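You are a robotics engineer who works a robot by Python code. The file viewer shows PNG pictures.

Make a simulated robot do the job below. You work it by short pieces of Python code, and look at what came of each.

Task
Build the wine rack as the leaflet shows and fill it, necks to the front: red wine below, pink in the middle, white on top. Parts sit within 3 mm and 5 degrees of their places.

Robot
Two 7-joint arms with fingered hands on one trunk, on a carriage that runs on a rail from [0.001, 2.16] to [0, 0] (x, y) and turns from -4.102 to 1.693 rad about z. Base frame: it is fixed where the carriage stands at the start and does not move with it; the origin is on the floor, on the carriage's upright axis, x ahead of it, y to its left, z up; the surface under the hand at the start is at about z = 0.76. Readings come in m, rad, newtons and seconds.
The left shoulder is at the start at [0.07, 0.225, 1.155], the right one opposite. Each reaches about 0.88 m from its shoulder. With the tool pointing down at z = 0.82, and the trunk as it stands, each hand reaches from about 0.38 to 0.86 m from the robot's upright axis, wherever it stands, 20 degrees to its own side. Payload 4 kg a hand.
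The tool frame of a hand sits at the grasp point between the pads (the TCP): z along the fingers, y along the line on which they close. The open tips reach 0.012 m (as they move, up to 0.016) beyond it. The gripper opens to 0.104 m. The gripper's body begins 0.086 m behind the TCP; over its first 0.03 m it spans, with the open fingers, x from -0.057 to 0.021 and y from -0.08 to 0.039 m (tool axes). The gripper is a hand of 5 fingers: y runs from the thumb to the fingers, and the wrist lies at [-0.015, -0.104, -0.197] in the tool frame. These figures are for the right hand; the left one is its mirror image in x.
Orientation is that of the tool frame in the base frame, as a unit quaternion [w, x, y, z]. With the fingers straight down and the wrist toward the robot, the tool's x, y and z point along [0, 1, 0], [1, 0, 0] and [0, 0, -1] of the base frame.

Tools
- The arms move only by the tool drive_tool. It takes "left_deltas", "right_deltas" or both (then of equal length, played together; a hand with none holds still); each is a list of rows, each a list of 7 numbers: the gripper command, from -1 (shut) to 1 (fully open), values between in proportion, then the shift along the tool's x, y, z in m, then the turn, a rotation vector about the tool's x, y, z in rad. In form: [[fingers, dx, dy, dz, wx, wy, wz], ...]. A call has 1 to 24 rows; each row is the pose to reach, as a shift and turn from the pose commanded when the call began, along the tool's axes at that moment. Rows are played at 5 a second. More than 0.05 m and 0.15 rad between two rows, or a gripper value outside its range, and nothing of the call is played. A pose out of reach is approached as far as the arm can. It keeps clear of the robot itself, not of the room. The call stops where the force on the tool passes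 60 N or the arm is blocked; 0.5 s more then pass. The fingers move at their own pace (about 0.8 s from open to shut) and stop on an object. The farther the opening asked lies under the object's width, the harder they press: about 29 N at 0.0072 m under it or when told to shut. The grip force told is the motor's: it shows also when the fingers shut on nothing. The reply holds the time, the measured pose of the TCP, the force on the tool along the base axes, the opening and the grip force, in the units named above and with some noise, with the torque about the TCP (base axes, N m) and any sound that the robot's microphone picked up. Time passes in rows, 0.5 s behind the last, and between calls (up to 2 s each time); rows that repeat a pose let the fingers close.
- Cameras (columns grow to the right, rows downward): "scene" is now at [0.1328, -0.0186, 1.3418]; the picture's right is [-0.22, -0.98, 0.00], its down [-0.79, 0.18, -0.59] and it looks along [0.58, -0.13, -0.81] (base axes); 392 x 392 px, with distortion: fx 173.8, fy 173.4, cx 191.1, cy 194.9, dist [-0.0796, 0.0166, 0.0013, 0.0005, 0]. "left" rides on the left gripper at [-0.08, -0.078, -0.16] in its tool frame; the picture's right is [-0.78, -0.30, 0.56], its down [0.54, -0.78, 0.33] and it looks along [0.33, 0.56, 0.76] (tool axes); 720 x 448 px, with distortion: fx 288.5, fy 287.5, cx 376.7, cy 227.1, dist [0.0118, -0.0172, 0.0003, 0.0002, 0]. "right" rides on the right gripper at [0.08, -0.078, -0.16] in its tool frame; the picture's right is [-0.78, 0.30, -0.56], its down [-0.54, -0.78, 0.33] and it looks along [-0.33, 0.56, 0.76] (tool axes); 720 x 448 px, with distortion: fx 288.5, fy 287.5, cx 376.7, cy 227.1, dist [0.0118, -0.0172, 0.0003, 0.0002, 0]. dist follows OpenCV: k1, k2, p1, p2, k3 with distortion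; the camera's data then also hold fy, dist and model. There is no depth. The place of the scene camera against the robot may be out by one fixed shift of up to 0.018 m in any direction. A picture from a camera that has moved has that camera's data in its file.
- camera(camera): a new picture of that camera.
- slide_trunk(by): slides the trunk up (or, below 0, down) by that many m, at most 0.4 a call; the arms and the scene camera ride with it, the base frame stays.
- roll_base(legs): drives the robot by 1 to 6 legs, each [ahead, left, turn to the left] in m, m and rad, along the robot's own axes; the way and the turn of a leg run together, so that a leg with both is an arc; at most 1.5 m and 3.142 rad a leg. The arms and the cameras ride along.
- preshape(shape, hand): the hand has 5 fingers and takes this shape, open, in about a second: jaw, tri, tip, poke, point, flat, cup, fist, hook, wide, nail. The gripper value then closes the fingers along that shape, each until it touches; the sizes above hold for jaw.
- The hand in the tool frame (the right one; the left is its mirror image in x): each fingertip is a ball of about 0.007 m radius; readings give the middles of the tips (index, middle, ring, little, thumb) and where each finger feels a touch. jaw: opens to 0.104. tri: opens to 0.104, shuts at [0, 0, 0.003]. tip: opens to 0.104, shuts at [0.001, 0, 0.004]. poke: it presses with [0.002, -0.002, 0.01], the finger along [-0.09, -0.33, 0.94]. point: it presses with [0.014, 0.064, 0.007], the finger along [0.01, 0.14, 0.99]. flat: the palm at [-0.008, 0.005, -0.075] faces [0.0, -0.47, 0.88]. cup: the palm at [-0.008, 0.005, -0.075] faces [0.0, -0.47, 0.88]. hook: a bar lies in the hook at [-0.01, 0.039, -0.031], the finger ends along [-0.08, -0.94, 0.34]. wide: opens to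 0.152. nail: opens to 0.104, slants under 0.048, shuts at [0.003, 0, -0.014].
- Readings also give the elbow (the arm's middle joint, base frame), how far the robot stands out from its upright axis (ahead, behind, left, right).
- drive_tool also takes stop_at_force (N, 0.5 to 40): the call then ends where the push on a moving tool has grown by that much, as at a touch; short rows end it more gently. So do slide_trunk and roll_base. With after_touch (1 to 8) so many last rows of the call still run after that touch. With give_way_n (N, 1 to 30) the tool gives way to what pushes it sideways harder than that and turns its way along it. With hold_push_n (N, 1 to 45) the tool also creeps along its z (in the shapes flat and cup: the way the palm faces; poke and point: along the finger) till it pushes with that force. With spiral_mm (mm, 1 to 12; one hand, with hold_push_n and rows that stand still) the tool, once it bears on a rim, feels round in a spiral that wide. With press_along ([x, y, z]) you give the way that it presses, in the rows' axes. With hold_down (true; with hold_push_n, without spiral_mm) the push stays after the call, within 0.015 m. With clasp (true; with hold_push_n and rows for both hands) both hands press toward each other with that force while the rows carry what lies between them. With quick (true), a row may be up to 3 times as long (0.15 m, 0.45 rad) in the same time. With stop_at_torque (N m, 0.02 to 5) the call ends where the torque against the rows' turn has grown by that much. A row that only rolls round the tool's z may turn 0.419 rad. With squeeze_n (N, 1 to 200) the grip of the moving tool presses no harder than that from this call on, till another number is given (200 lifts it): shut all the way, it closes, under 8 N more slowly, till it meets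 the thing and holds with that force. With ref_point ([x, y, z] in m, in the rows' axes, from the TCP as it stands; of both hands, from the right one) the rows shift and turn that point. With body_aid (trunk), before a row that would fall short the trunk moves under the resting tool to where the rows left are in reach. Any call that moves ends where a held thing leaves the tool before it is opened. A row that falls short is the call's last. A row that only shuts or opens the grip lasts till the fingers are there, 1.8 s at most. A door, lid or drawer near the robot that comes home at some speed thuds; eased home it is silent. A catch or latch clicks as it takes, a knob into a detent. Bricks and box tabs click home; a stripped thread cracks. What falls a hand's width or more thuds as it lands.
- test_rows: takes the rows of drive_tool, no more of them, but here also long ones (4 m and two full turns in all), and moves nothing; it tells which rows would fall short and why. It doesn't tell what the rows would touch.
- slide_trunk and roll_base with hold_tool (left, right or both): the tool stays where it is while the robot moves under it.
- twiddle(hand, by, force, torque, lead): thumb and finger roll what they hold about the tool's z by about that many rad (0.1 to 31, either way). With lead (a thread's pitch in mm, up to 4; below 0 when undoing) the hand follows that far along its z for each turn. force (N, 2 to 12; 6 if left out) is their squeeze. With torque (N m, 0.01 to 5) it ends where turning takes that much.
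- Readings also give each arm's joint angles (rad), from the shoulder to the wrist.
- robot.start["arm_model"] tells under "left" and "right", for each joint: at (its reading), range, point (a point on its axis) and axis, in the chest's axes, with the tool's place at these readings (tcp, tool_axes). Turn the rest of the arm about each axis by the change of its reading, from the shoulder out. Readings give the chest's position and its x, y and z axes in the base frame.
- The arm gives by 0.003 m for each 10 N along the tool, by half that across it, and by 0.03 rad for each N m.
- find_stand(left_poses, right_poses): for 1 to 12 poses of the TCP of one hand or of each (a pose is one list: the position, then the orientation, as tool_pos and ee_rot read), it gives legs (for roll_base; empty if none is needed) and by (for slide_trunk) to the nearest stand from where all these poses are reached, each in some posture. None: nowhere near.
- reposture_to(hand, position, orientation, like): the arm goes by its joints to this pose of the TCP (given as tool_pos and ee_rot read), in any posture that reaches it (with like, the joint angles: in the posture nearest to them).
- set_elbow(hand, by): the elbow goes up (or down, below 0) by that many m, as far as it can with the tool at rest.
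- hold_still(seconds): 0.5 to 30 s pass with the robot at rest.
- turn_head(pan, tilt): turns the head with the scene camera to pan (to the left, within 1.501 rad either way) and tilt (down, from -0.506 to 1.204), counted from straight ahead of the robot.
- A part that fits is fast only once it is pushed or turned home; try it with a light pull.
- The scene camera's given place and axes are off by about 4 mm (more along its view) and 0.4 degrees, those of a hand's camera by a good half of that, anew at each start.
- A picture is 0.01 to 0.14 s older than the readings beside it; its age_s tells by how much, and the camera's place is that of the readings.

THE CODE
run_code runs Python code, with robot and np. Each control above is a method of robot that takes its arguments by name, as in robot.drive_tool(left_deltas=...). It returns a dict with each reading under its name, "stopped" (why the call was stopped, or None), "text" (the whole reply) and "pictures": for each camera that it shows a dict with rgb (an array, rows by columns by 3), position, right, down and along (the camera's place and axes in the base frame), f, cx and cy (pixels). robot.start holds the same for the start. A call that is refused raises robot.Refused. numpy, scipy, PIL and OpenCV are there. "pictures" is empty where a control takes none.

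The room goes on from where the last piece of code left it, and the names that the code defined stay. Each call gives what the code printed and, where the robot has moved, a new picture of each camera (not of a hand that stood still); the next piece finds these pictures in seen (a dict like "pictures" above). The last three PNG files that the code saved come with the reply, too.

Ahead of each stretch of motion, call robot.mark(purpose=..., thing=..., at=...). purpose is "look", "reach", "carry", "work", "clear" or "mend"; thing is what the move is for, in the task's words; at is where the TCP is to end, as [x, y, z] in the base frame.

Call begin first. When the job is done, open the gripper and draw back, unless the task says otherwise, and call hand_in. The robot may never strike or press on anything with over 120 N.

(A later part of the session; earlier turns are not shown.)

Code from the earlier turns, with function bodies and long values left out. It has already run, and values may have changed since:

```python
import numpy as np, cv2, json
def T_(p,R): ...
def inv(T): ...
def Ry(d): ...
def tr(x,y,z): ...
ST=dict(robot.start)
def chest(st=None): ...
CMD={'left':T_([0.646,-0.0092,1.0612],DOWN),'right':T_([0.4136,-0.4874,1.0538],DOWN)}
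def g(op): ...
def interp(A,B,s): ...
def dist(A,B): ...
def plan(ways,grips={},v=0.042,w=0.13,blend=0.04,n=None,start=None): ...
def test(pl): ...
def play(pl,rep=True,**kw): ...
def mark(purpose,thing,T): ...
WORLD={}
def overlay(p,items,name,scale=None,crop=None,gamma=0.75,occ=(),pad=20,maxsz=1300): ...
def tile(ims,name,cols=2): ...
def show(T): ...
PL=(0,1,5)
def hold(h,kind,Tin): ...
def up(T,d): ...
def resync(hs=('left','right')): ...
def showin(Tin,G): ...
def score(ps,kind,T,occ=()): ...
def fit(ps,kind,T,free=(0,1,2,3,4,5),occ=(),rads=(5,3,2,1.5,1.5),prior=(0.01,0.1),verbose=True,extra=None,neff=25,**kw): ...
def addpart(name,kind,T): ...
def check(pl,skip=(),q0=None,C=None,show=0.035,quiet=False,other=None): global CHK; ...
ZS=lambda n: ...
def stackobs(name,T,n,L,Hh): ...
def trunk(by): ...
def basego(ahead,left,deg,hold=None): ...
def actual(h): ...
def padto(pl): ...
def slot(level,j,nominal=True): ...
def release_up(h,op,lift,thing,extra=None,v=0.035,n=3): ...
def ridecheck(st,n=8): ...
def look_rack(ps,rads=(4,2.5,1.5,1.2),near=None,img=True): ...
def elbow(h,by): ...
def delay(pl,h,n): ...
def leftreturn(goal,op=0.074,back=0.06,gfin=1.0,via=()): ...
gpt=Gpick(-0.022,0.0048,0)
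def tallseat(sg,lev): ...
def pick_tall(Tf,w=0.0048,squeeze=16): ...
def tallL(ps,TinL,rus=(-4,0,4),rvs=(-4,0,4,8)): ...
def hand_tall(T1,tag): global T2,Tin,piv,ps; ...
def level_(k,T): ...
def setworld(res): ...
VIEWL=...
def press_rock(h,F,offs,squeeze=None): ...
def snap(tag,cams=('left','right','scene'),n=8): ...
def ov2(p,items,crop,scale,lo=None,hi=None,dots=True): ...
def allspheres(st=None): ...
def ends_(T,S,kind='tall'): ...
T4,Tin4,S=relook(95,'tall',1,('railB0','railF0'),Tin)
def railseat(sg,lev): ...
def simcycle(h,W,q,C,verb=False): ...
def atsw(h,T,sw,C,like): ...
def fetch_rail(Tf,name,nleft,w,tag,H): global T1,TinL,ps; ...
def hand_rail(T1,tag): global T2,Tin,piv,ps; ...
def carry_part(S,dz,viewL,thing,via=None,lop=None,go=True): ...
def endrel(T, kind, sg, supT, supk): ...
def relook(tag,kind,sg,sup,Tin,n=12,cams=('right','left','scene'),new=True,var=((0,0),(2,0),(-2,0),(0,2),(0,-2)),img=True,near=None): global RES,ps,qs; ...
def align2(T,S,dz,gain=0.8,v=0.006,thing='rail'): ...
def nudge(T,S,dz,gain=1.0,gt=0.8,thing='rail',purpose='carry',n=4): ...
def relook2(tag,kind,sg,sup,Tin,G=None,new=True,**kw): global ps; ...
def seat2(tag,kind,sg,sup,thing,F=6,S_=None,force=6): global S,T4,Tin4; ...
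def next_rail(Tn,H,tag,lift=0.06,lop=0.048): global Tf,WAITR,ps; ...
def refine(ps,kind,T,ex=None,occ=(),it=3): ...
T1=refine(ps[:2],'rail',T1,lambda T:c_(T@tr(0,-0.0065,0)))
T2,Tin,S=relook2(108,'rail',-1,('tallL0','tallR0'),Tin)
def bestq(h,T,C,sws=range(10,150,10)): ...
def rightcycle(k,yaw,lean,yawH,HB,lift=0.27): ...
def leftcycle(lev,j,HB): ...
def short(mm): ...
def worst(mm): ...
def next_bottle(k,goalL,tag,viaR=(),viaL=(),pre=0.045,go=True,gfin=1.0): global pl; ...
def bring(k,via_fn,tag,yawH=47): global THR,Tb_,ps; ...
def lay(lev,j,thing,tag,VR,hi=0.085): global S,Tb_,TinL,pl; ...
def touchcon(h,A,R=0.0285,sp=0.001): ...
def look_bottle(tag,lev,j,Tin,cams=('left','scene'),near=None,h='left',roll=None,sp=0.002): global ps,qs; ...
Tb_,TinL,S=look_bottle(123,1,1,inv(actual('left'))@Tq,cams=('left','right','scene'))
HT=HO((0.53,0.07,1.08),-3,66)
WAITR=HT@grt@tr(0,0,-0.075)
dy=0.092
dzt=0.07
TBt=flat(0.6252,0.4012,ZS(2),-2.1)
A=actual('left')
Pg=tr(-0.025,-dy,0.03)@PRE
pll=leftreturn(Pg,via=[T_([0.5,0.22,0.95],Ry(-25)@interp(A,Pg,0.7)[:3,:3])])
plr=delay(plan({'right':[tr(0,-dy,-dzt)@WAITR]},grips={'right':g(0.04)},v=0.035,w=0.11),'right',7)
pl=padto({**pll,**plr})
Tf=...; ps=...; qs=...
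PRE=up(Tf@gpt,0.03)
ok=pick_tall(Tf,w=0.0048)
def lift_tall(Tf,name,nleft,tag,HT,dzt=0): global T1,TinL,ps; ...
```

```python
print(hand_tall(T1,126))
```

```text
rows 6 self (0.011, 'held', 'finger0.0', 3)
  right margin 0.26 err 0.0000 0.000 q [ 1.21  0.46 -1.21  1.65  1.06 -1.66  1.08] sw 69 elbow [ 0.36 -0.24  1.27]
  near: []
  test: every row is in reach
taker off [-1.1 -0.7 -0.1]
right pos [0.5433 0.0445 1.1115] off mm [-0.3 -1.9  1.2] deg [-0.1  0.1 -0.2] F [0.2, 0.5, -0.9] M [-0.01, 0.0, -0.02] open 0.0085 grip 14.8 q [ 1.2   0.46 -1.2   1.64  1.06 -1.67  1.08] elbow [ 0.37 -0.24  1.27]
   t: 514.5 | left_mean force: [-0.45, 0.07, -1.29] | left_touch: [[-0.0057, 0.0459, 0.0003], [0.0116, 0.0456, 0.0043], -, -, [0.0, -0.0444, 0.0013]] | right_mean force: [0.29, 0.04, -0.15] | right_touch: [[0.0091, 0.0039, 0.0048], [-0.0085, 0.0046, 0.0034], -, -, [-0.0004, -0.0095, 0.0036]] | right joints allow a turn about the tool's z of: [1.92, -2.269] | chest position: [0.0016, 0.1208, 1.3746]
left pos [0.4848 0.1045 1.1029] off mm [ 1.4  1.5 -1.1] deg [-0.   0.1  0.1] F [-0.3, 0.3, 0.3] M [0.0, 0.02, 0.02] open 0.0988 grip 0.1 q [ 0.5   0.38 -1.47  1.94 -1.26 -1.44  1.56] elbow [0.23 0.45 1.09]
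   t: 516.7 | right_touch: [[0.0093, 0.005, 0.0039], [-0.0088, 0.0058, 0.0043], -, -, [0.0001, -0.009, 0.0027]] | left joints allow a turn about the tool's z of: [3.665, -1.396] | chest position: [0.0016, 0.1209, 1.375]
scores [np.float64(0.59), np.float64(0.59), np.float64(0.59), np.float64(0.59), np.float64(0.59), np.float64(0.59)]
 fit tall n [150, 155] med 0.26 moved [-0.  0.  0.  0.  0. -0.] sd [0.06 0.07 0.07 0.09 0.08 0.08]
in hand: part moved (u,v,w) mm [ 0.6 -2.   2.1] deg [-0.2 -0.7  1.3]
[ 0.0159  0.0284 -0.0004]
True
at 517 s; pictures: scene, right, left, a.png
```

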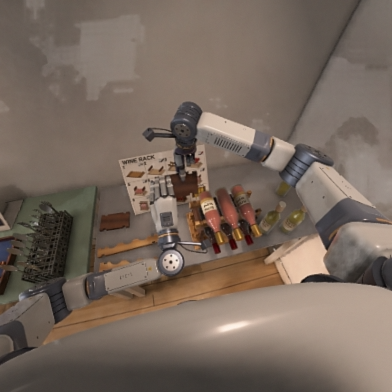

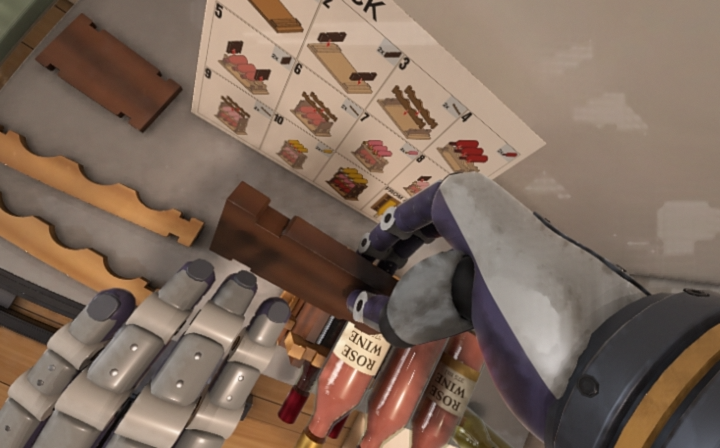

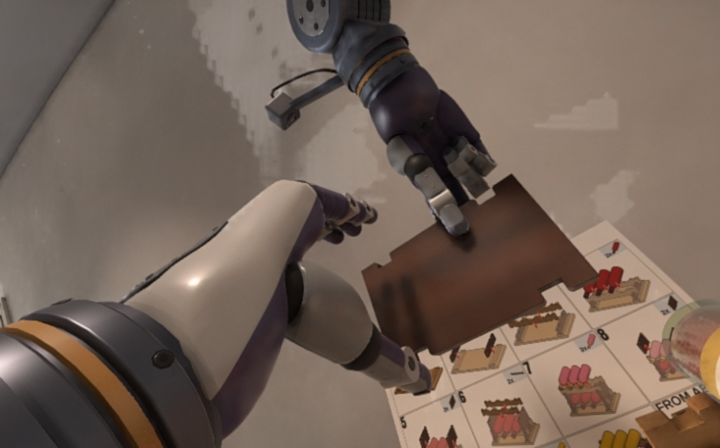

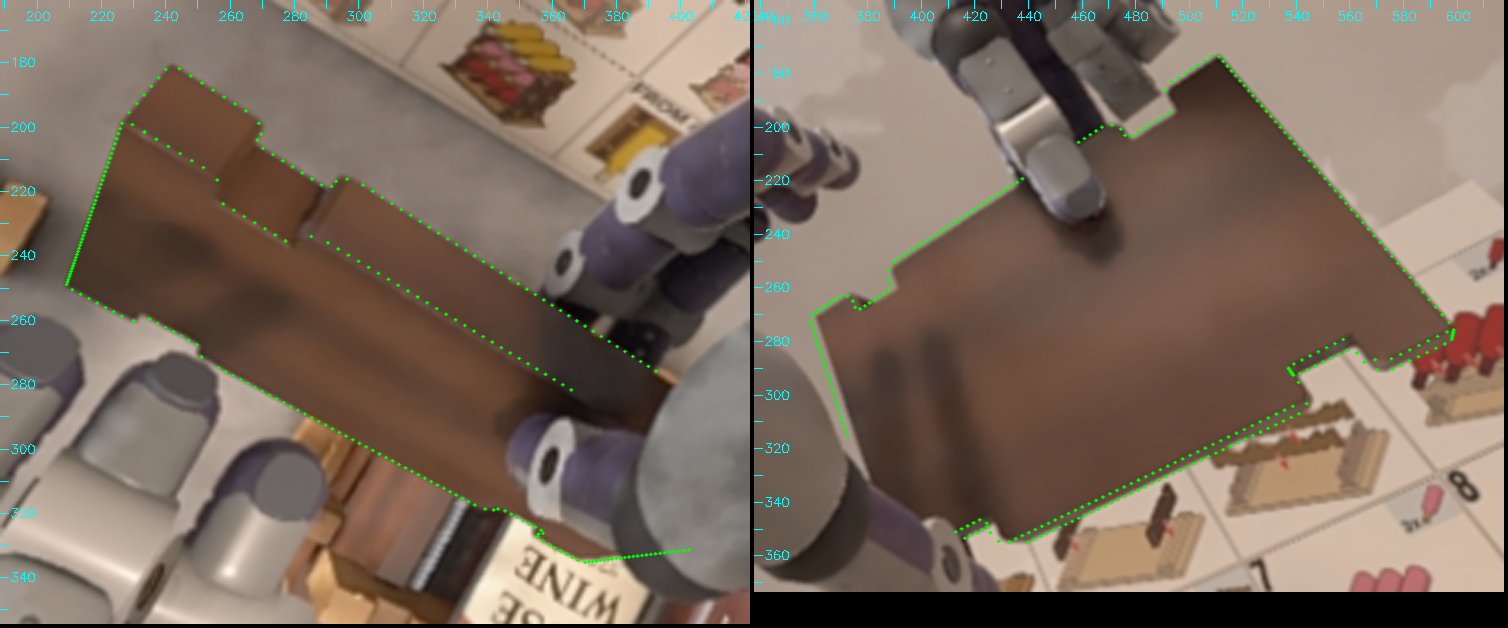

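```python
S=tallseat(-1,1); print(show(S),S[:3,0]); A=actual('right'); Tt=up(S,0.026)@inv(Tin)
TB1=Tf.copy(); TB1[2,3]=ZS(1); PREL=up(TB1@gpt,0.035); resync()
via=[T_([0.525,-0.16,1.10],interp(A,Tt,0.7)[:3,:3]),up(Tt,0.045)]
B=CMD['left']
pl=padto({**plan({'right':via+[Tt]},v=0.033,w=0.11,blend=0.03),**plan({'left':[T_([0.56,0.36,0.93],interp(B,PREL,0.75)[:3,:3]),PREL]},grips={'left':1.0},v=0.035,w=0.12,blend=0.06)}); check(pl); print(test(pl))
```

```text
[ 0.4844 -0.2462  0.9692] yaw 0.00 [ 1.     -0.0002  0.    ]
rows 18 self (0.005, 'finger0.0', 'held', 1)
  right margin 0.36 err 0.0001 0.000 q [ 0.85  1.06 -0.96  1.35  1.91 -1.39 -1.47] sw 80 elbow [ 0.21 -0.39  1.26]
  left margin 0.47 err 0.0002 0.000 q [ 0.9   0.68 -1.61  1.06  0.59 -0.41  1.03] sw 100 elbow [0.29 0.54 1.2 ]
  near: [('r', 's1R', 0.008, 'held', 17), ('r', 'railF1', 0.008, 'held', 17), ('r', 'railB1', 0.008, 'held', 17), ('l', 'TB', 0.024, 'finger0.0', 15), ('l', 'desk', 0.031, 'finger3.0', 15), ('r', 'tallR0', 0.034, 'held', 17), ('l', 'table', 0.035, 'finger0.0', 15)]
  test: every row is in reach
True
at 517 s; pictures: scene
```

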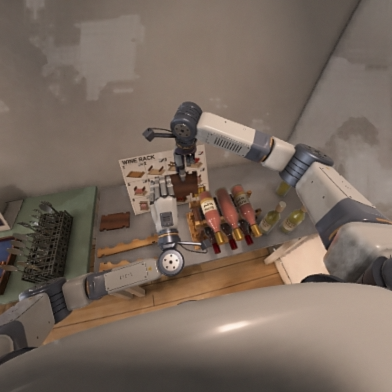

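```python
pl=padto({**delay(plan({'right':via+[Tt]},v=0.033,w=0.11,blend=0.03),'right',2),**plan({'left':[tr(-0.012,0.08,-0.01)@B,T_([0.56,0.36,0.93],interp(B,PREL,0.75)[:3,:3]),PREL]},grips={'left':1.0},v=0.035,w=0.12,blend=0.06)}); check(pl)
if test(pl) and CHK['self_'][0]>0.015:
    mark('carry','tall side',Tt)
    if play(pl):
        T2,Tin,S=relook2(127,'tall',-1,('railB1','railF1'),Tin)
        tile([overlay(qs[2],[('tall',T2),WORLD['railB1'],WORLD['railF1']],None,maxsz=700)],'b.png')
```

```text
rows 20 self (0.036, 'finger1.0', 'held', 0)
  right margin 0.34 err 0.0001 0.000 q [ 0.85  1.06 -0.96  1.35  1.91 -1.39 -1.47] sw 80 elbow [ 0.21 -0.39  1.26]
  left margin 0.42 err 0.0002 0.000 q [ 0.93  0.68 -1.68  1.06  0.58 -0.4   1.09] sw 103 elbow [0.3  0.54 1.21]
  near: [('r', 's1R', 0.008, 'held', 19), ('r', 'railF1', 0.008, 'held', 19), ('r', 'railB1', 0.008, 'held', 19), ('l', 'TB', 0.024, 'finger0.0', 15), ('l', 'desk', 0.031, 'finger3.0', 15), ('r', 'tallR0', 0.034, 'held', 19), ('l', 'table', 0.035, 'finger0.0', 15)]
  test: every row is in reach
right pos [ 0.5078 -0.243   1.0256] off mm [ 2.3  1.  -1.1] deg [ 0.1 -0.2  0.3] F [0.5, -0.3, 0.6] M [-0.04, -0.02, -0.03] open 0.0068 grip 13.7 q [ 0.86  1.05 -0.96  1.34  1.91 -1.39 -1.48] elbow [ 0.21 -0.39  1.27]
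left pos [0.6239 0.4291 0.8064] off mm [-1.6  5.6  0.1] deg [ 0.3 -0.3  0. ] F [0.0, -0.1, 0.3] M [0.04, 0.02, 0.0] open 0.0988 grip 0.1 q [ 0.94  0.68 -1.71  1.05  0.56 -0.38  1.13] elbow [0.29 0.54 1.21]
   t: 521.3 | right_touch: [[0.0096, 0.0053, 0.004], [-0.0091, 0.0051, 0.0045], -, -, [0.0003, -0.0088, 0.0026]] | left joints allow a turn about the tool's z of: [0.175, -1.571] | right joints allow a turn about the tool's z of: [3.84, -1.92] | chest position: [0.0011, 0.1211, 1.3779]
pre [0.71, 0.71, 0.71, 0.71, 0.71]
 in hand [-0.3 -0.4  0.4] [-0.5  0.5  0.5]
[0.7  0.   0.66] [[1.6, 0.8, 24.3], [1.5, -0.6, 23.0]] [-0.5 -0.7  0.8]
[0.7  0.   0.66] [[1.6, 0.8, 24.3], [1.5, -0.6, 23.0]] [-0.5 -0.7  0.8]
best ('railB1', 'railF1') [[1.6, 0.8, 24.3], [1.5, -0.6, 23.0]]
part - seat: mm [ 1.1  0.4 23.7] deg [-0.46 -0.7   0.78]
 moved in hand [-0.  -0.3 -0.1] [-0. -0.  0.]
need at least one array to concatenate
at 521 s; pictures: scene, right, left, a.png, b.png
```

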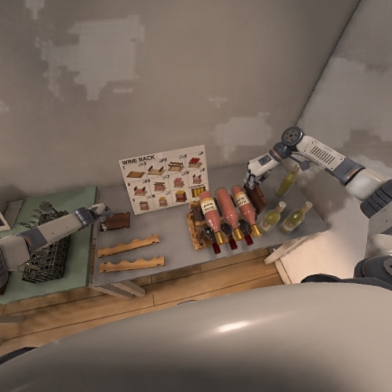

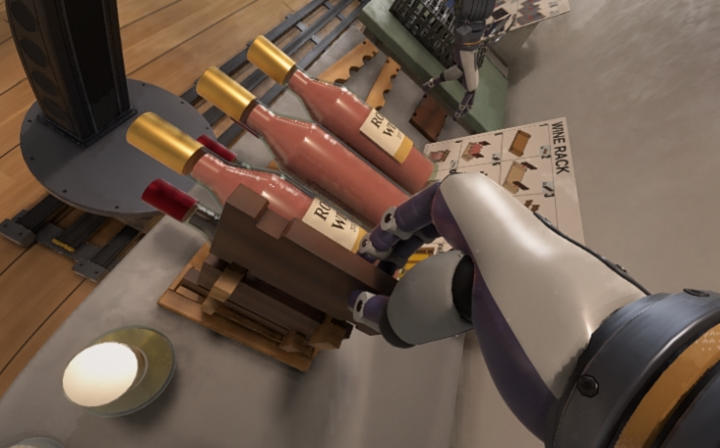

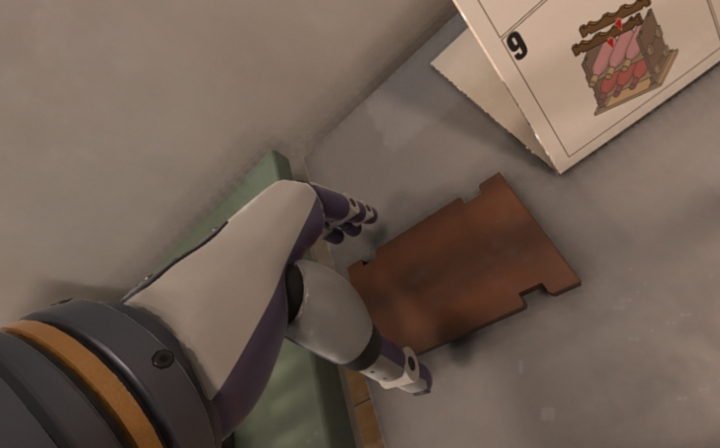

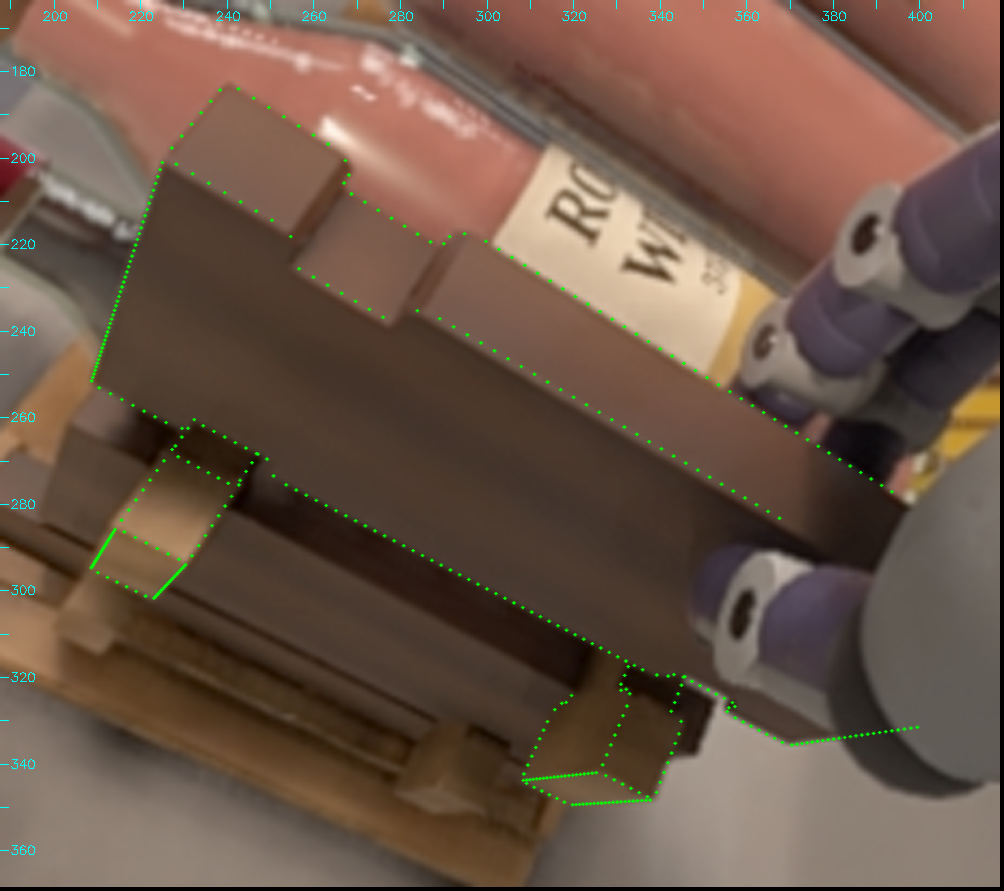

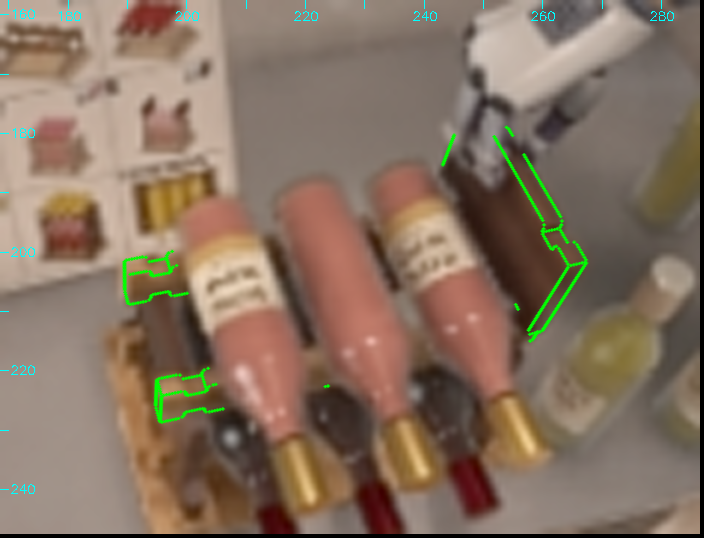

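```python
nudge(T2,S,0.017,thing='tall side')
T2,Tin,S=relook2(128,'tall',-1,('railB1','railF1'),Tin)
```

```text
right pos [ 0.5079 -0.2447  1.0211] off mm [ 1.8 -0.5  2.5] deg [ 0.  -0.  -0.1] F [0.2, 0.3, 0.4] M [0.01, -0.05, -0.03] open 0.0068 grip 14.3 q [ 0.84  1.04 -0.96  1.32  1.92 -1.39 -1.49] elbow [ 0.21 -0.39  1.26]
   t: 522.5 | right_touch: [[0.0095, 0.0057, 0.0045], [-0.0086, 0.0053, 0.0041], -, -, [-0.0003, -0.0092, 0.0033]] | right joints allow a turn about the tool's z of: [4.014, -1.745] | chest position: [0.0013, 0.1213, 1.3779]
pre [0.72, 0.72, 0.72, 0.72, 0.72]
 in hand [ 0.1 -0.1  0. ] [0.  0.1 0. ]
[0.72 0.   0.66] [[0.1, -1.7, 18.4], [0.1, -1.7, 18.0]] [ 0.  -0.1 -0. ]
[0.73 0.   0.66] [[0.1, -1.7, 18.4], [0.1, -1.7, 18.0]] [ 0.  -0.1 -0. ]
best ('railB1', 'railF1') [[0.1, -1.7, 18.4], [0.1, -1.7, 18.0]]
part - seat: mm [-0.  -1.7 18.2] deg [ 0.03 -0.13 -0.01]
 moved in hand [-0.  -0.4 -0.2] [-0.1 -0.   0. ]
need at least one array to concatenate
at 523 s; pictures: scene, right, a.png
```

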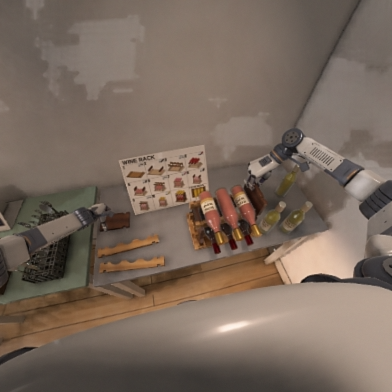

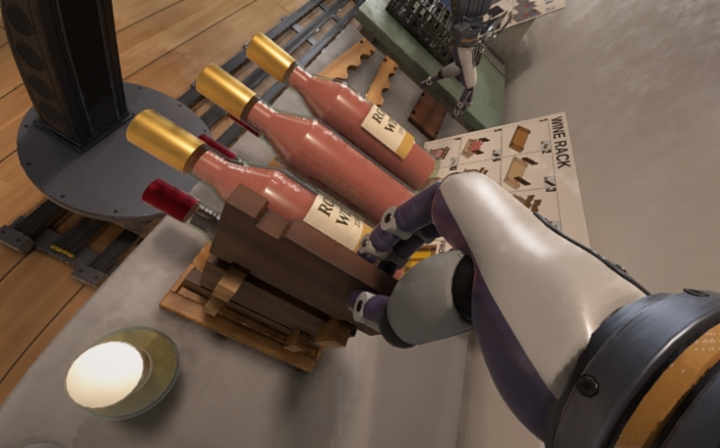

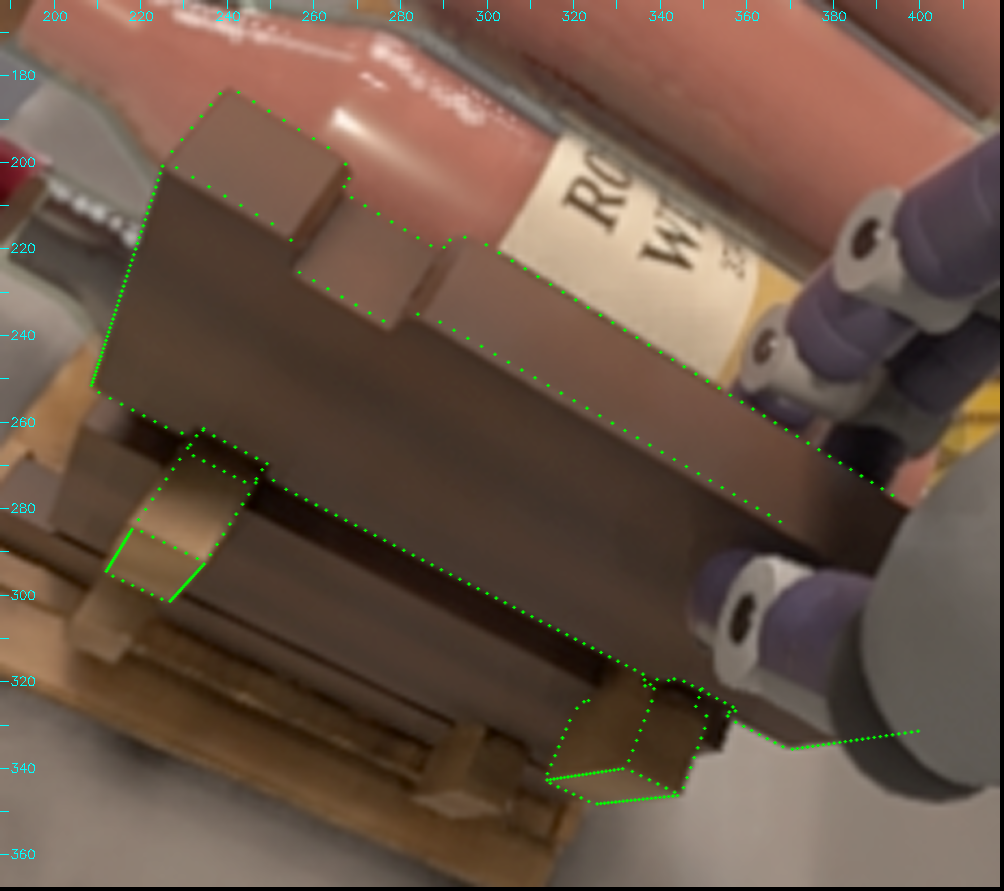

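```python
nudge(T2,S,0.0115,gt=0.9,thing='tall side')
T2,Tin,S=relook2(129,'tall',-1,('railB1','railF1'),Tin)
E=endrel(T2,'tall',-1,[RES['railB1'],RES['railF1']],'rail')
if np.abs(E[:,:2]).max()<1.3: seat2(130,'tall',-1,('railB1','railF1'),'tall side')
```

```text
right pos [ 0.507  -0.2432  1.0121] off mm [ 0.3  0.2 -1.3] deg [ 0.1 -0.1  0.1] F [-0.9, 0.3, 0.4] M [0.01, 0.01, -0.02] open 0.0072 grip 14.3 q [ 0.83  1.03 -0.96  1.31  1.91 -1.38 -1.5 ] elbow [ 0.21 -0.39  1.26]
   t: 523.6 | right_touch: [[0.0083, 0.0047, 0.0042], [-0.0076, 0.005, 0.0039], -, -, [0.0003, -0.0083, 0.0032]] | right joints allow a turn about the tool's z of: [4.014, -1.745] | chest position: [0.0012, 0.1212, 1.3779]
pre [0.75, 0.75, 0.75, 0.75, 0.75]
 in hand [0.3 1.2 0. ] [-1.1 -0.9 -0.3]
[0.75 0.   0.68] [[0.6, -1.4, 11.0], [0.6, -0.0, 10.6]] [-1.   0.1 -0.8]
[0.75 0.   0.68] [[0.6, -1.4, 11.0], [0.6, -0.0, 10.6]] [-1.   0.1 -0.8]
best ('railB1', 'railF1') [[0.6, -1.4, 11.0], [0.6, -0.0, 10.6]]
part - seat: mm [ 0.7 -0.1 10.8] deg [-1.03  0.12 -0.82]
 moved in hand [-0.  -0.3 -0.1] [-0.1 -0.   0.1]
need at least one array to concatenate
at 524 s; pictures: scene, right, a.png
```

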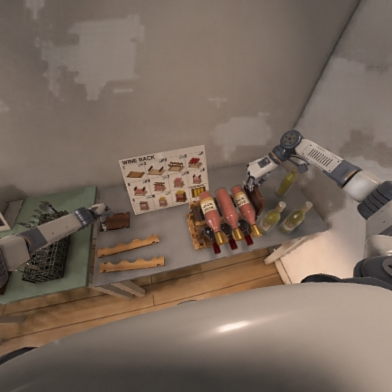

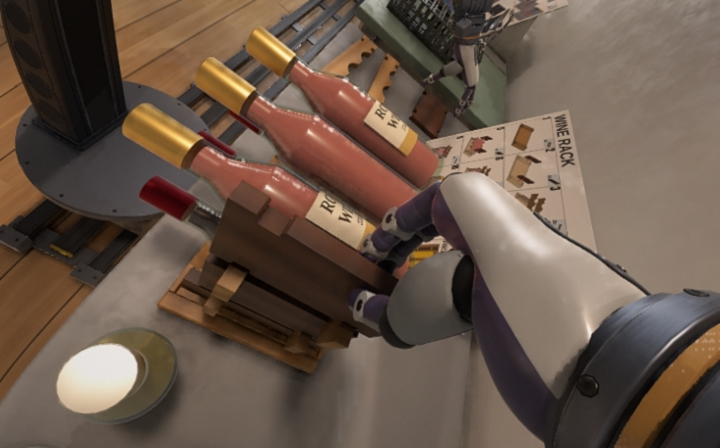

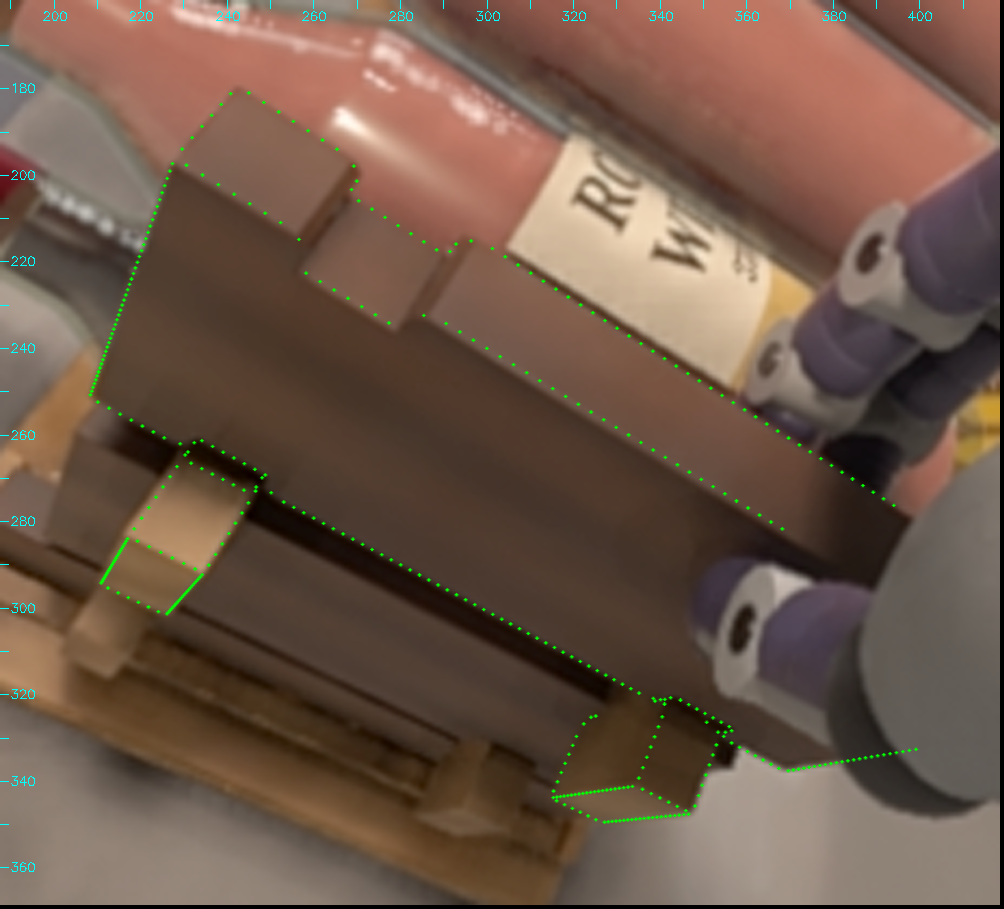

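```python
T0=up(T2,-(T2[2,3]-S[2,3])); S_=interp(T0,S,0.6); print(endrel(S_,'tall',-1,[RES['railB1'],RES['railF1']],'rail').round(1))
S_=tr(-0.0002,0.0002,0)@S_
seat2(130,'tall',-1,('railB1','railF1'),'tall side',S_=S_,force=5)
```

```text
[[ 0.3 -0.6  0.2]
 [ 0.2 -0.  -0.2]]
stopped: None | went down mm 11.1 of 10.8
right pos [ 0.5067 -0.2437  1.0014] off mm [ 0.9 -0.5  3.2] deg [0.1 0.2 0. ] F [0.7, 0.0, 3.1] M [-0.02, 0.0, 0.04] open 0.0074 grip 14.3 q [ 0.82  1.01 -0.96  1.27  1.92 -1.38 -1.53] elbow [ 0.22 -0.39  1.25]
   t: 525.5 | right_touch: [[0.008, 0.0052, 0.0049], [-0.0083, 0.0049, 0.0038], -, -, [-0.0001, -0.0091, 0.0034]] | right joints allow a turn about the tool's z of: [4.014, -1.745] | chest position: [0.0011, 0.1216, 1.378]
part - seat: mm [-0.1 -0.8 -0.2] deg [-0.4   0.34 -0.31]
stopped: None | moved mm [-0.1 -0.1 -0.4]
right pos [ 0.5066 -0.2438  1.001 ] off mm [0.8 0.5 0.5] deg [-0.  -0.1 -0. ] F [0.6, 0.7, 7.4] M [-0.01, 0.0, 0.0] open 0.0078 grip 13.6 q [ 0.82  1.01 -0.96  1.27  1.92 -1.38 -1.54] elbow [ 0.22 -0.39  1.25]
   t: 526.8 | left_mean force: [0.28, 0.03, -0.21] | right_mean force: [0.89, -0.22, 5.24] | right_touch: [[0.0079, 0.0054, 0.0046], [-0.0073, 0.0049, 0.003], -, -, [-0.0002, -0.0099, 0.0028]] | right joints allow a turn about the tool's z of: [4.014, -1.745] | chest position: [-0.0013, 0.1211, 1.3781]
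pre [0.67, 0.67, 0.67, 0.67, 0.67]
 in hand [0.3 0.9 0.7] [0.1 0.1 0.4]
[0.68 0.   0.68] [[-0.2, -0.7, 0.1], [0.4, -0.0, -0.6]] [-0.5 -0.1 -0.4]
[0.68 0.   0.68] [[-0.2, -0.7, 0.1], [0.4, -0.1, -0.5]] [-0.5 -0.1 -0.4]
best ('railB1', 'railF1') [[-0.2, -0.7, 0.1], [0.4, -0.0, -0.6]]
part - seat: mm [ 0.  -0.1 -0.3] deg [-0.49 -0.15 -0.36]
 moved in hand [-0.1 -0.6 -0.3] [-0.1 -0.1  0.1]
need at least one array to concatenate
at 527 s; pictures: scene, right, a.png
```

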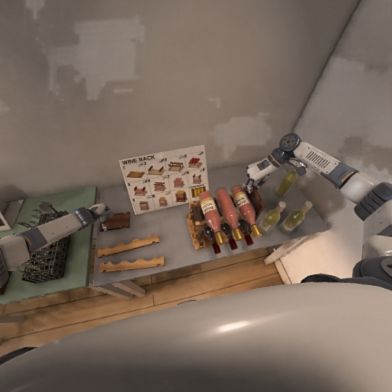

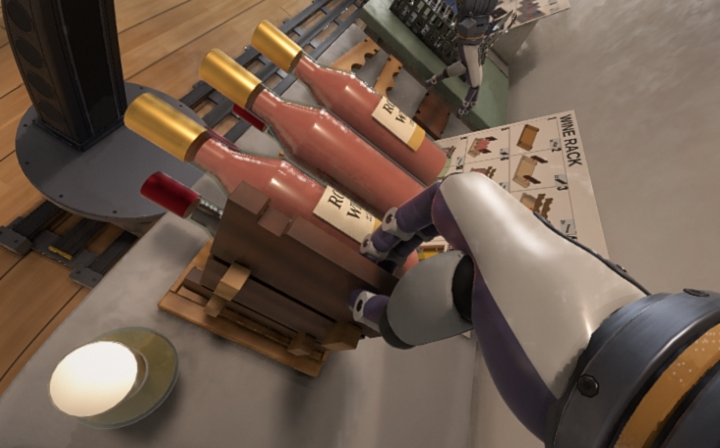

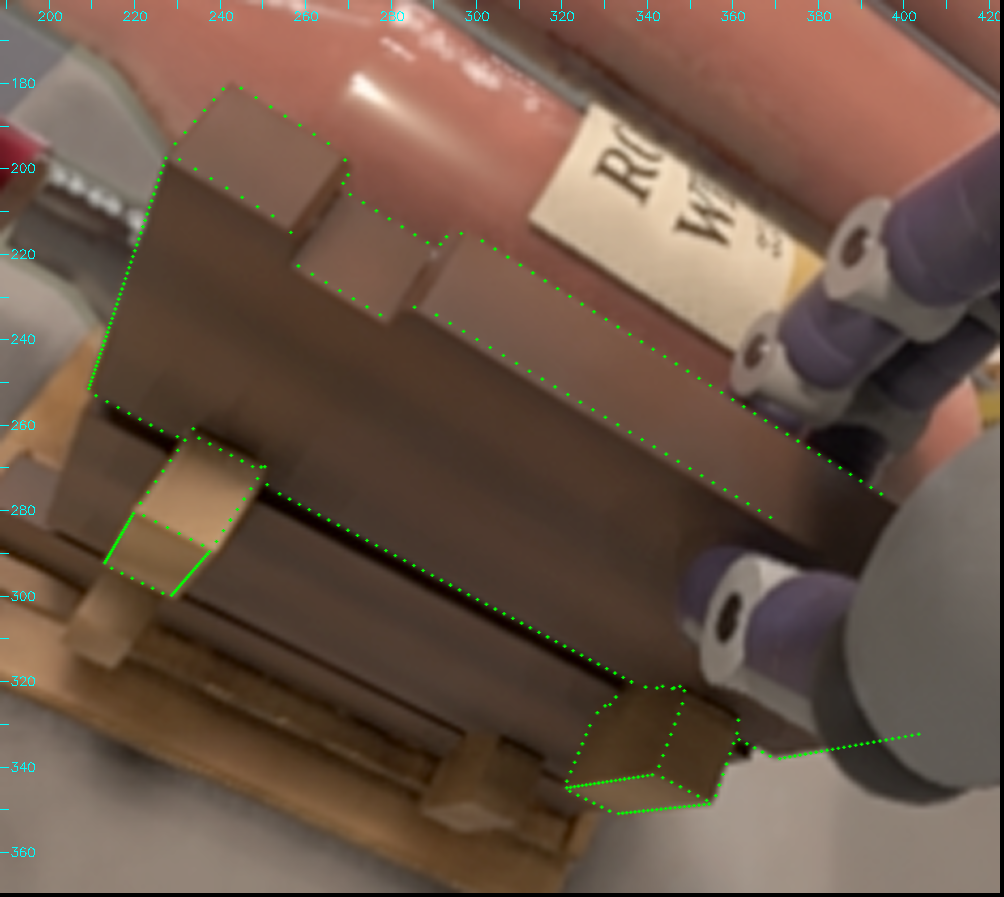

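```python
addpart('tallR1','tall',level_('tallR1',interp(T4,S,0.5)))
def check_slots(qs,names):
    for n in names:
        S0=slot(int(n[1]),{'R':-1,'M':0,'L':1}[n[2]],False); out=[]
        for p in qs:
            try:
                T=fit([p],'cap',S0,free=(0,1,2),rads=(5,3,2,1.5),prior=[0.001,0.001,0.005,1,1,1],occ=list(WORLD.values()),verbose=False); sc=score([p],'cap',T,list(WORLD.values()))
                if sc>0.25: out.append('%s %s sc %.2f'%(p['cam'],((T[:3,3]-S0[:3,3])*1e3).round(1),sc))
            except Exception as e: pass
        print(n,out)
check_slots([qs[0],qs[2]],['s1R','s1M','s1L','s0R'])
Tf=fit(ps[1:2],'talltop',TB1,free=PL,rads=(10,6,4,2.5,1.5),prior=(0.008,0.1)); print(show(Tf),score(ps[1:2],'talltop',Tf)); overlay(ps[1],[('talltop',Tf)],'b.png',maxsz=700)
A=actual('right')
plr=release_up('right',0.032,0.06,'',extra=[T_([0.53,-0.12,1.14],interp(A,WAITR,0.4)[:3,:3]),WAITR]); plr['right']=[(T,gr if i<6 else g(0.04)) for i,(T,gr) in enumerate(plr['right'])]
check(plr); print(test(plr))
```

```text
s1R ['right [ 1.  -2.8  3.6] sc 0.77', 'scene [-2.1  1.3 -0.8] sc 0.60']
s1M ['right [ 0.8 -1.9  2.7] sc 0.63', 'scene [-1.4  1.1 -0.6] sc 0.65']
s1L ['right [ 2.3 -1.9  1.5] sc 0.66', 'scene [ 0.1  1.5 -0.4] sc 0.78']
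s0R ['right [2.1 2.1 1. ] sc 0.77', 'scene [ 2.1  3.  -1.4] sc 0.82']
 fit talltop n [126] med 0.35 moved [-1.5 -0.9 -1.1] sd [0.07 0.09 0.08]
[0.6238 0.403  0.7665] yaw -3.24 0.6484083621883759
rows 20 self (0.322, 'cam', 'finger0.0', 19)
  right margin 0.29 err 0.0001 0.001 q [ 1.37  0.41 -1.22  1.51  1.17 -1.71  1.05] sw 72 elbow [ 0.38 -0.22  1.32]
  near: [('r', 'tallR1', 0.007, 'thumb.0', 0), ('r', 's1R', 0.009, 'finger1.0', 0)]
  test: every row is in reach
True
at 527 s; pictures: scene, b.png
```

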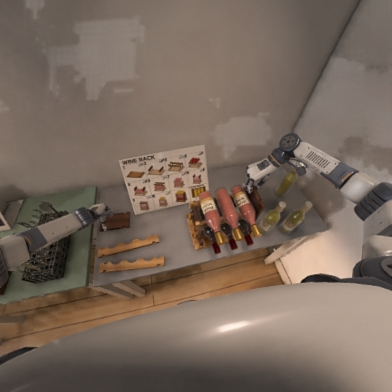

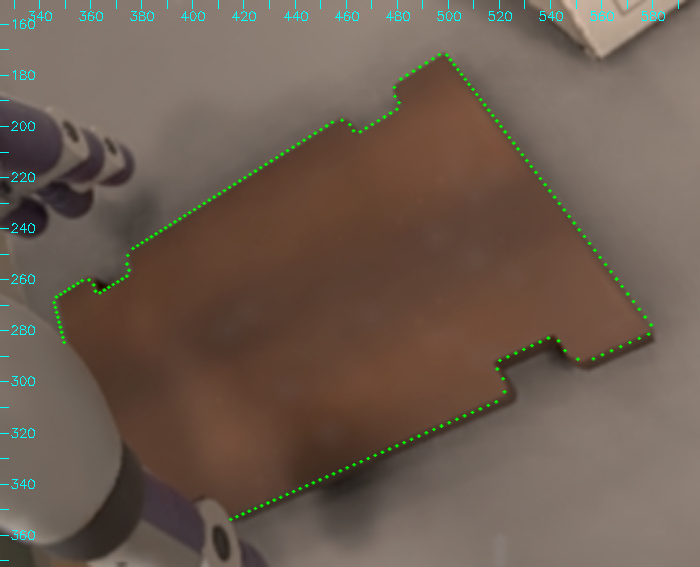

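```python
mark('clear','tall side',WAITR)
if play(plr):
    ok=pick_tall(Tf,w=0.0058); print(ok)
    if ok: print(lift_tall(Tf,'TB',0,131,HT))
```

```text
right pos [0.5698 0.0473 1.1729] off mm [-1.7  0.5 -3. ] deg [-0.4 -0.4  0.1] F [0.7, 0.3, 0.3] M [-0.03, 0.0, 0.01] open 0.0388 grip 0.1 q [ 1.34  0.41 -1.2   1.53  1.13 -1.73  1.05] elbow [ 0.38 -0.22  1.32]
   t: 533.0 | right joints allow a turn about the tool's z of: [1.571, -2.094] | chest position: [0.0011, 0.121, 1.3794]
tips [ 0.0587  0.0576  0.0591  0.0573 -0.0588] [ 0.0023  0.0039  0.0016 -0.0189  0.0018]
off [-2.6 -1.   1.4] [None, [0.0072, 0.0612, 0.0127], None, None, None]
left pos [0.6241 0.424  0.7708] off mm [ 0.2  1.6 -0.1] deg [ 0.1 -0.1 -0.1] F [-1.0, 0.4, 1.1] M [0.04, 0.01, -0.04] open 0.0844 grip 15.8 q [ 0.89  0.58 -1.72  0.87  0.6  -0.28  1.09] elbow [0.3  0.51 1.19]
   t: 536.2 | left_mean force: [0.15, -0.21, 0.47] | left_touch: [[-0.0065, 0.0473, -0.0005], [0.0101, 0.0486, 0.0045], [0.0212, 0.0459, -0.0007], -, [-0.0007, -0.0423, 0.0009]] | right_mean force: [0.13, 0.06, -0.04] | left joints allow a turn about the tool's z of: [0.175, -1.396] | chest position: [0.001, 0.121, 1.3794]
[[-0.0066, 0.0519, 0.004], [0.011, 0.0528, 0.0042], [0.0274, 0.047, 0.0003], [0.0432, 0.0487, -0.0143], [0.0, -0.0469, 0.0033]]
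True
in hand: part moved (u,v,w) mm [-2.2  1.3  0.5] deg [ 0.  -0.1 -0.4]
rows 18 self (0.04, 'finger0.1', 'thumb.0', 17)
  left margin 0.50 err 0.0001 0.000 q [ 0.67  0.32 -1.6   1.75 -1.15 -1.5   1.72] sw 58 elbow [0.28 0.43 1.12]
  near: [('l', 'desk', 0.018, 'held', 0), ('l', 'leaf', 0.025, 'held', 1)]
  test: every row is in reach
left pos [0.527  0.0928 1.0817] off mm [0.5 2.8 1.2] deg [-0.1  0.4  0. ] F [0.1, -0.9, -1.0] M [0.01, 0.01, 0.0] open 0.0849 grip 16.1 q [ 0.68  0.33 -1.6   1.77 -1.13 -1.51  1.71] elbow [0.28 0.43 1.12]
   t: 540.2 | left_touch: [[-0.0072, 0.0475, -0.0001], [0.0109, 0.0475, 0.0039], -, -, [0.0001, -0.0422, -0.0001]] | left joints allow a turn about the tool's z of: [2.967, -1.396] | chest position: [0.0007, 0.1214, 1.3767]
scores [np.float64(0.52), np.float64(0.52), np.float64(0.52), np.float64(0.52), np.float64(0.52), np.float64(0.52)]
 fit tall n [134, 90] med 0.34 moved [ 0.  0. -0.  0.  0. -0.] sd [0.06 0.07 0.09 0.14 0.11 0.07]
in hand: part moved (u,v,w) mm [-2.5  0.9 -0.6] deg [-0.1  1.  -1.7]
True
at 540 s; pictures: scene, right, left, a.png
```

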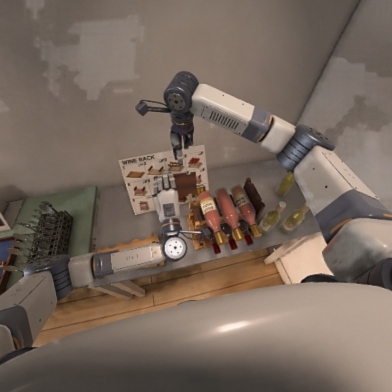

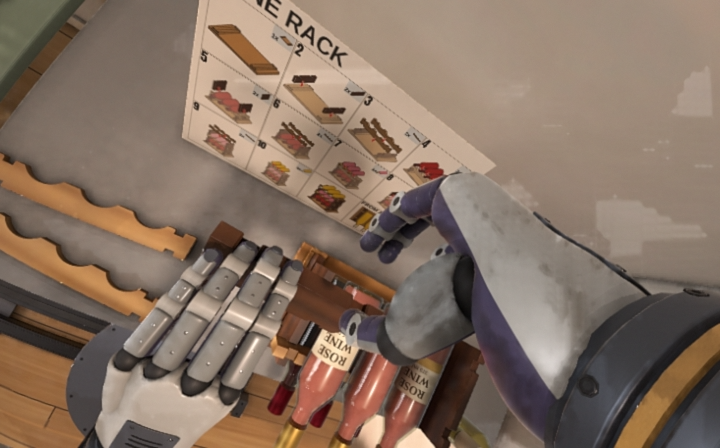

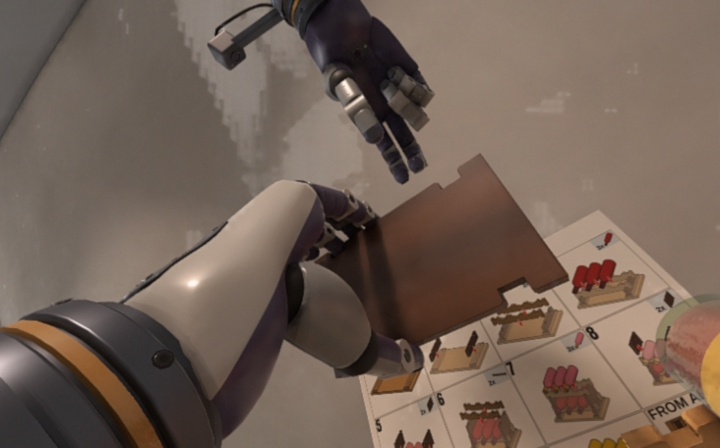

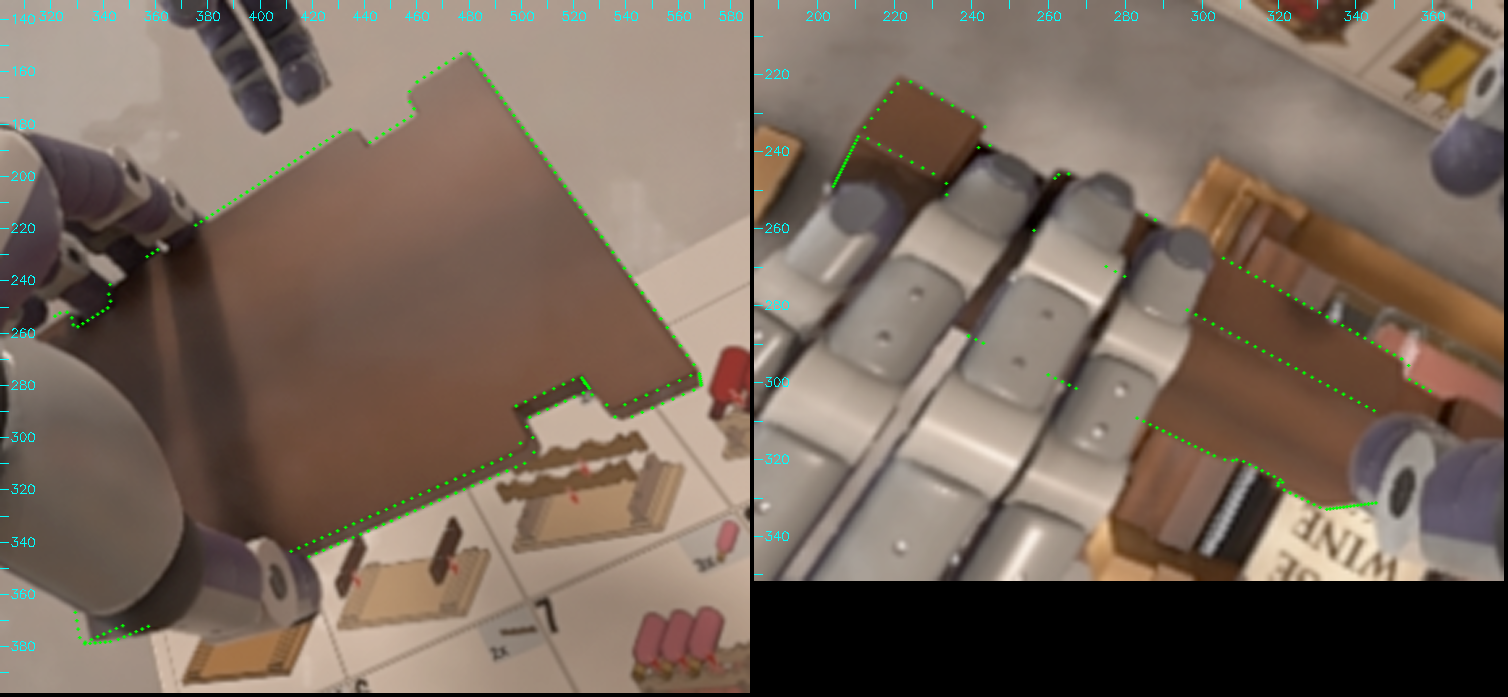

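```python
if hand_tall(T1,132):
    S=tallseat(1,1); A=actual('right'); Tt=up(S,0.024)@inv(Tin); resync(); B=CMD['left']
    V2=up(VIEWL,0.10)
    pl=padto({**delay(plan({'right':[up(Tt,0.055),Tt]},v=0.03,w=0.12,blend=0.03),'right',3),**plan({'left':[tr(-0.012,0.06,-0.015)@B,V2]},grips={'left':1.0},v=0.03,w=0.12,blend=0.04)}); check(pl); print(test(pl))
```

```text
rows 6 self (0.012, 'held', 'finger0.0', 3)
  right margin 0.28 err 0.0000 0.000 q [ 1.22  0.46 -1.23  1.63  1.08 -1.64  1.11] sw 70 elbow [ 0.36 -0.24  1.28]
  near: []
  test: every row is in reach
taker off [0.6 0.2 0.6]
right pos [0.5427 0.051  1.1068] off mm [-0.1  1.4 -0. ] deg [-0.1  0.3 -0.1] F [0.7, -0.6, 0.2] M [-0.01, -0.04, 0.0] open 0.0092 grip 14.4 q [ 1.22  0.45 -1.24  1.62  1.08 -1.64  1.11] elbow [ 0.37 -0.24  1.28]
   t: 543.9 | left_mean force: [-0.35, 0.06, -1.18] | left_touch: [[-0.007, 0.0467, -0.0002], [0.0123, 0.0474, 0.0046], -, -, [0.0001, -0.0431, 0.0009]] | right_mean force: [0.34, 0.07, 0.04] | right_touch: [[0.0088, 0.006, 0.0041], [-0.0086, 0.0048, 0.0045], -, -, [0.0005, -0.0092, 0.0021]] | right joints allow a turn about the tool's z of: [1.92, -2.269] | chest position: [0.0005, 0.122, 1.3797]
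left pos [0.4829 0.107  1.1032] off mm [1.7 1.  1.3] deg [0.1 0.  0.2] F [-0.8, -0.6, -0.6] M [0.03, -0.01, 0.02] open 0.0952 grip 0.0 q [ 0.65  0.38 -1.64  1.95 -1.17 -1.58  1.62] elbow [0.27 0.45 1.12]
   t: 546.3 | right_touch: [[0.0092, 0.0053, 0.0048], [-0.0098, 0.0047, 0.0045], -, -, [-0.0001, -0.0086, 0.0022]] | left joints allow a turn about the tool's z of: [2.967, -1.571] | chest position: [0.0005, 0.122, 1.3774]
scores [np.float64(0.59), np.float64(0.59), np.float64(0.59), np.float64(0.59), np.float64(0.59), np.float64(0.59)]
 fit tall n [148, 117] med 0.16 moved [ 0. -0.  0. -0. -0. -0.] sd [0.07 0.06 0.07 0.09 0.09 0.07]
in hand: part moved (u,v,w) mm [ 4.  -1.1  0.4] deg [-0.5 -2.1  3.6]
[0.0138 0.027  0.0016]
rows 21 self (0.035, 'finger0.0', 'held', 5)
  right margin 0.37 err 0.0001 0.000 q [ 0.95  0.72 -1.14  1.58  1.67 -1.2  -0.94] sw 72 elbow [ 0.29 -0.32  1.23]
  left margin 0.34 err 0.0001 0.000 q [ 0.99  1.12 -1.78  2.07 -1.25 -0.28  2.27] sw 103 elbow [0.21 0.64 1.28]
  near: [('r', 'railB1', 0.006, 'held', 20), ('r', 'railF1', 0.006, 'held', 20), ('r', 's1L', 0.008, 'held', 20), ('r', 'tallL0', 0.032, 'held', 20)]
  test: every row is in reach
True
at 551 s; pictures: scene, right, left, a.png
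```

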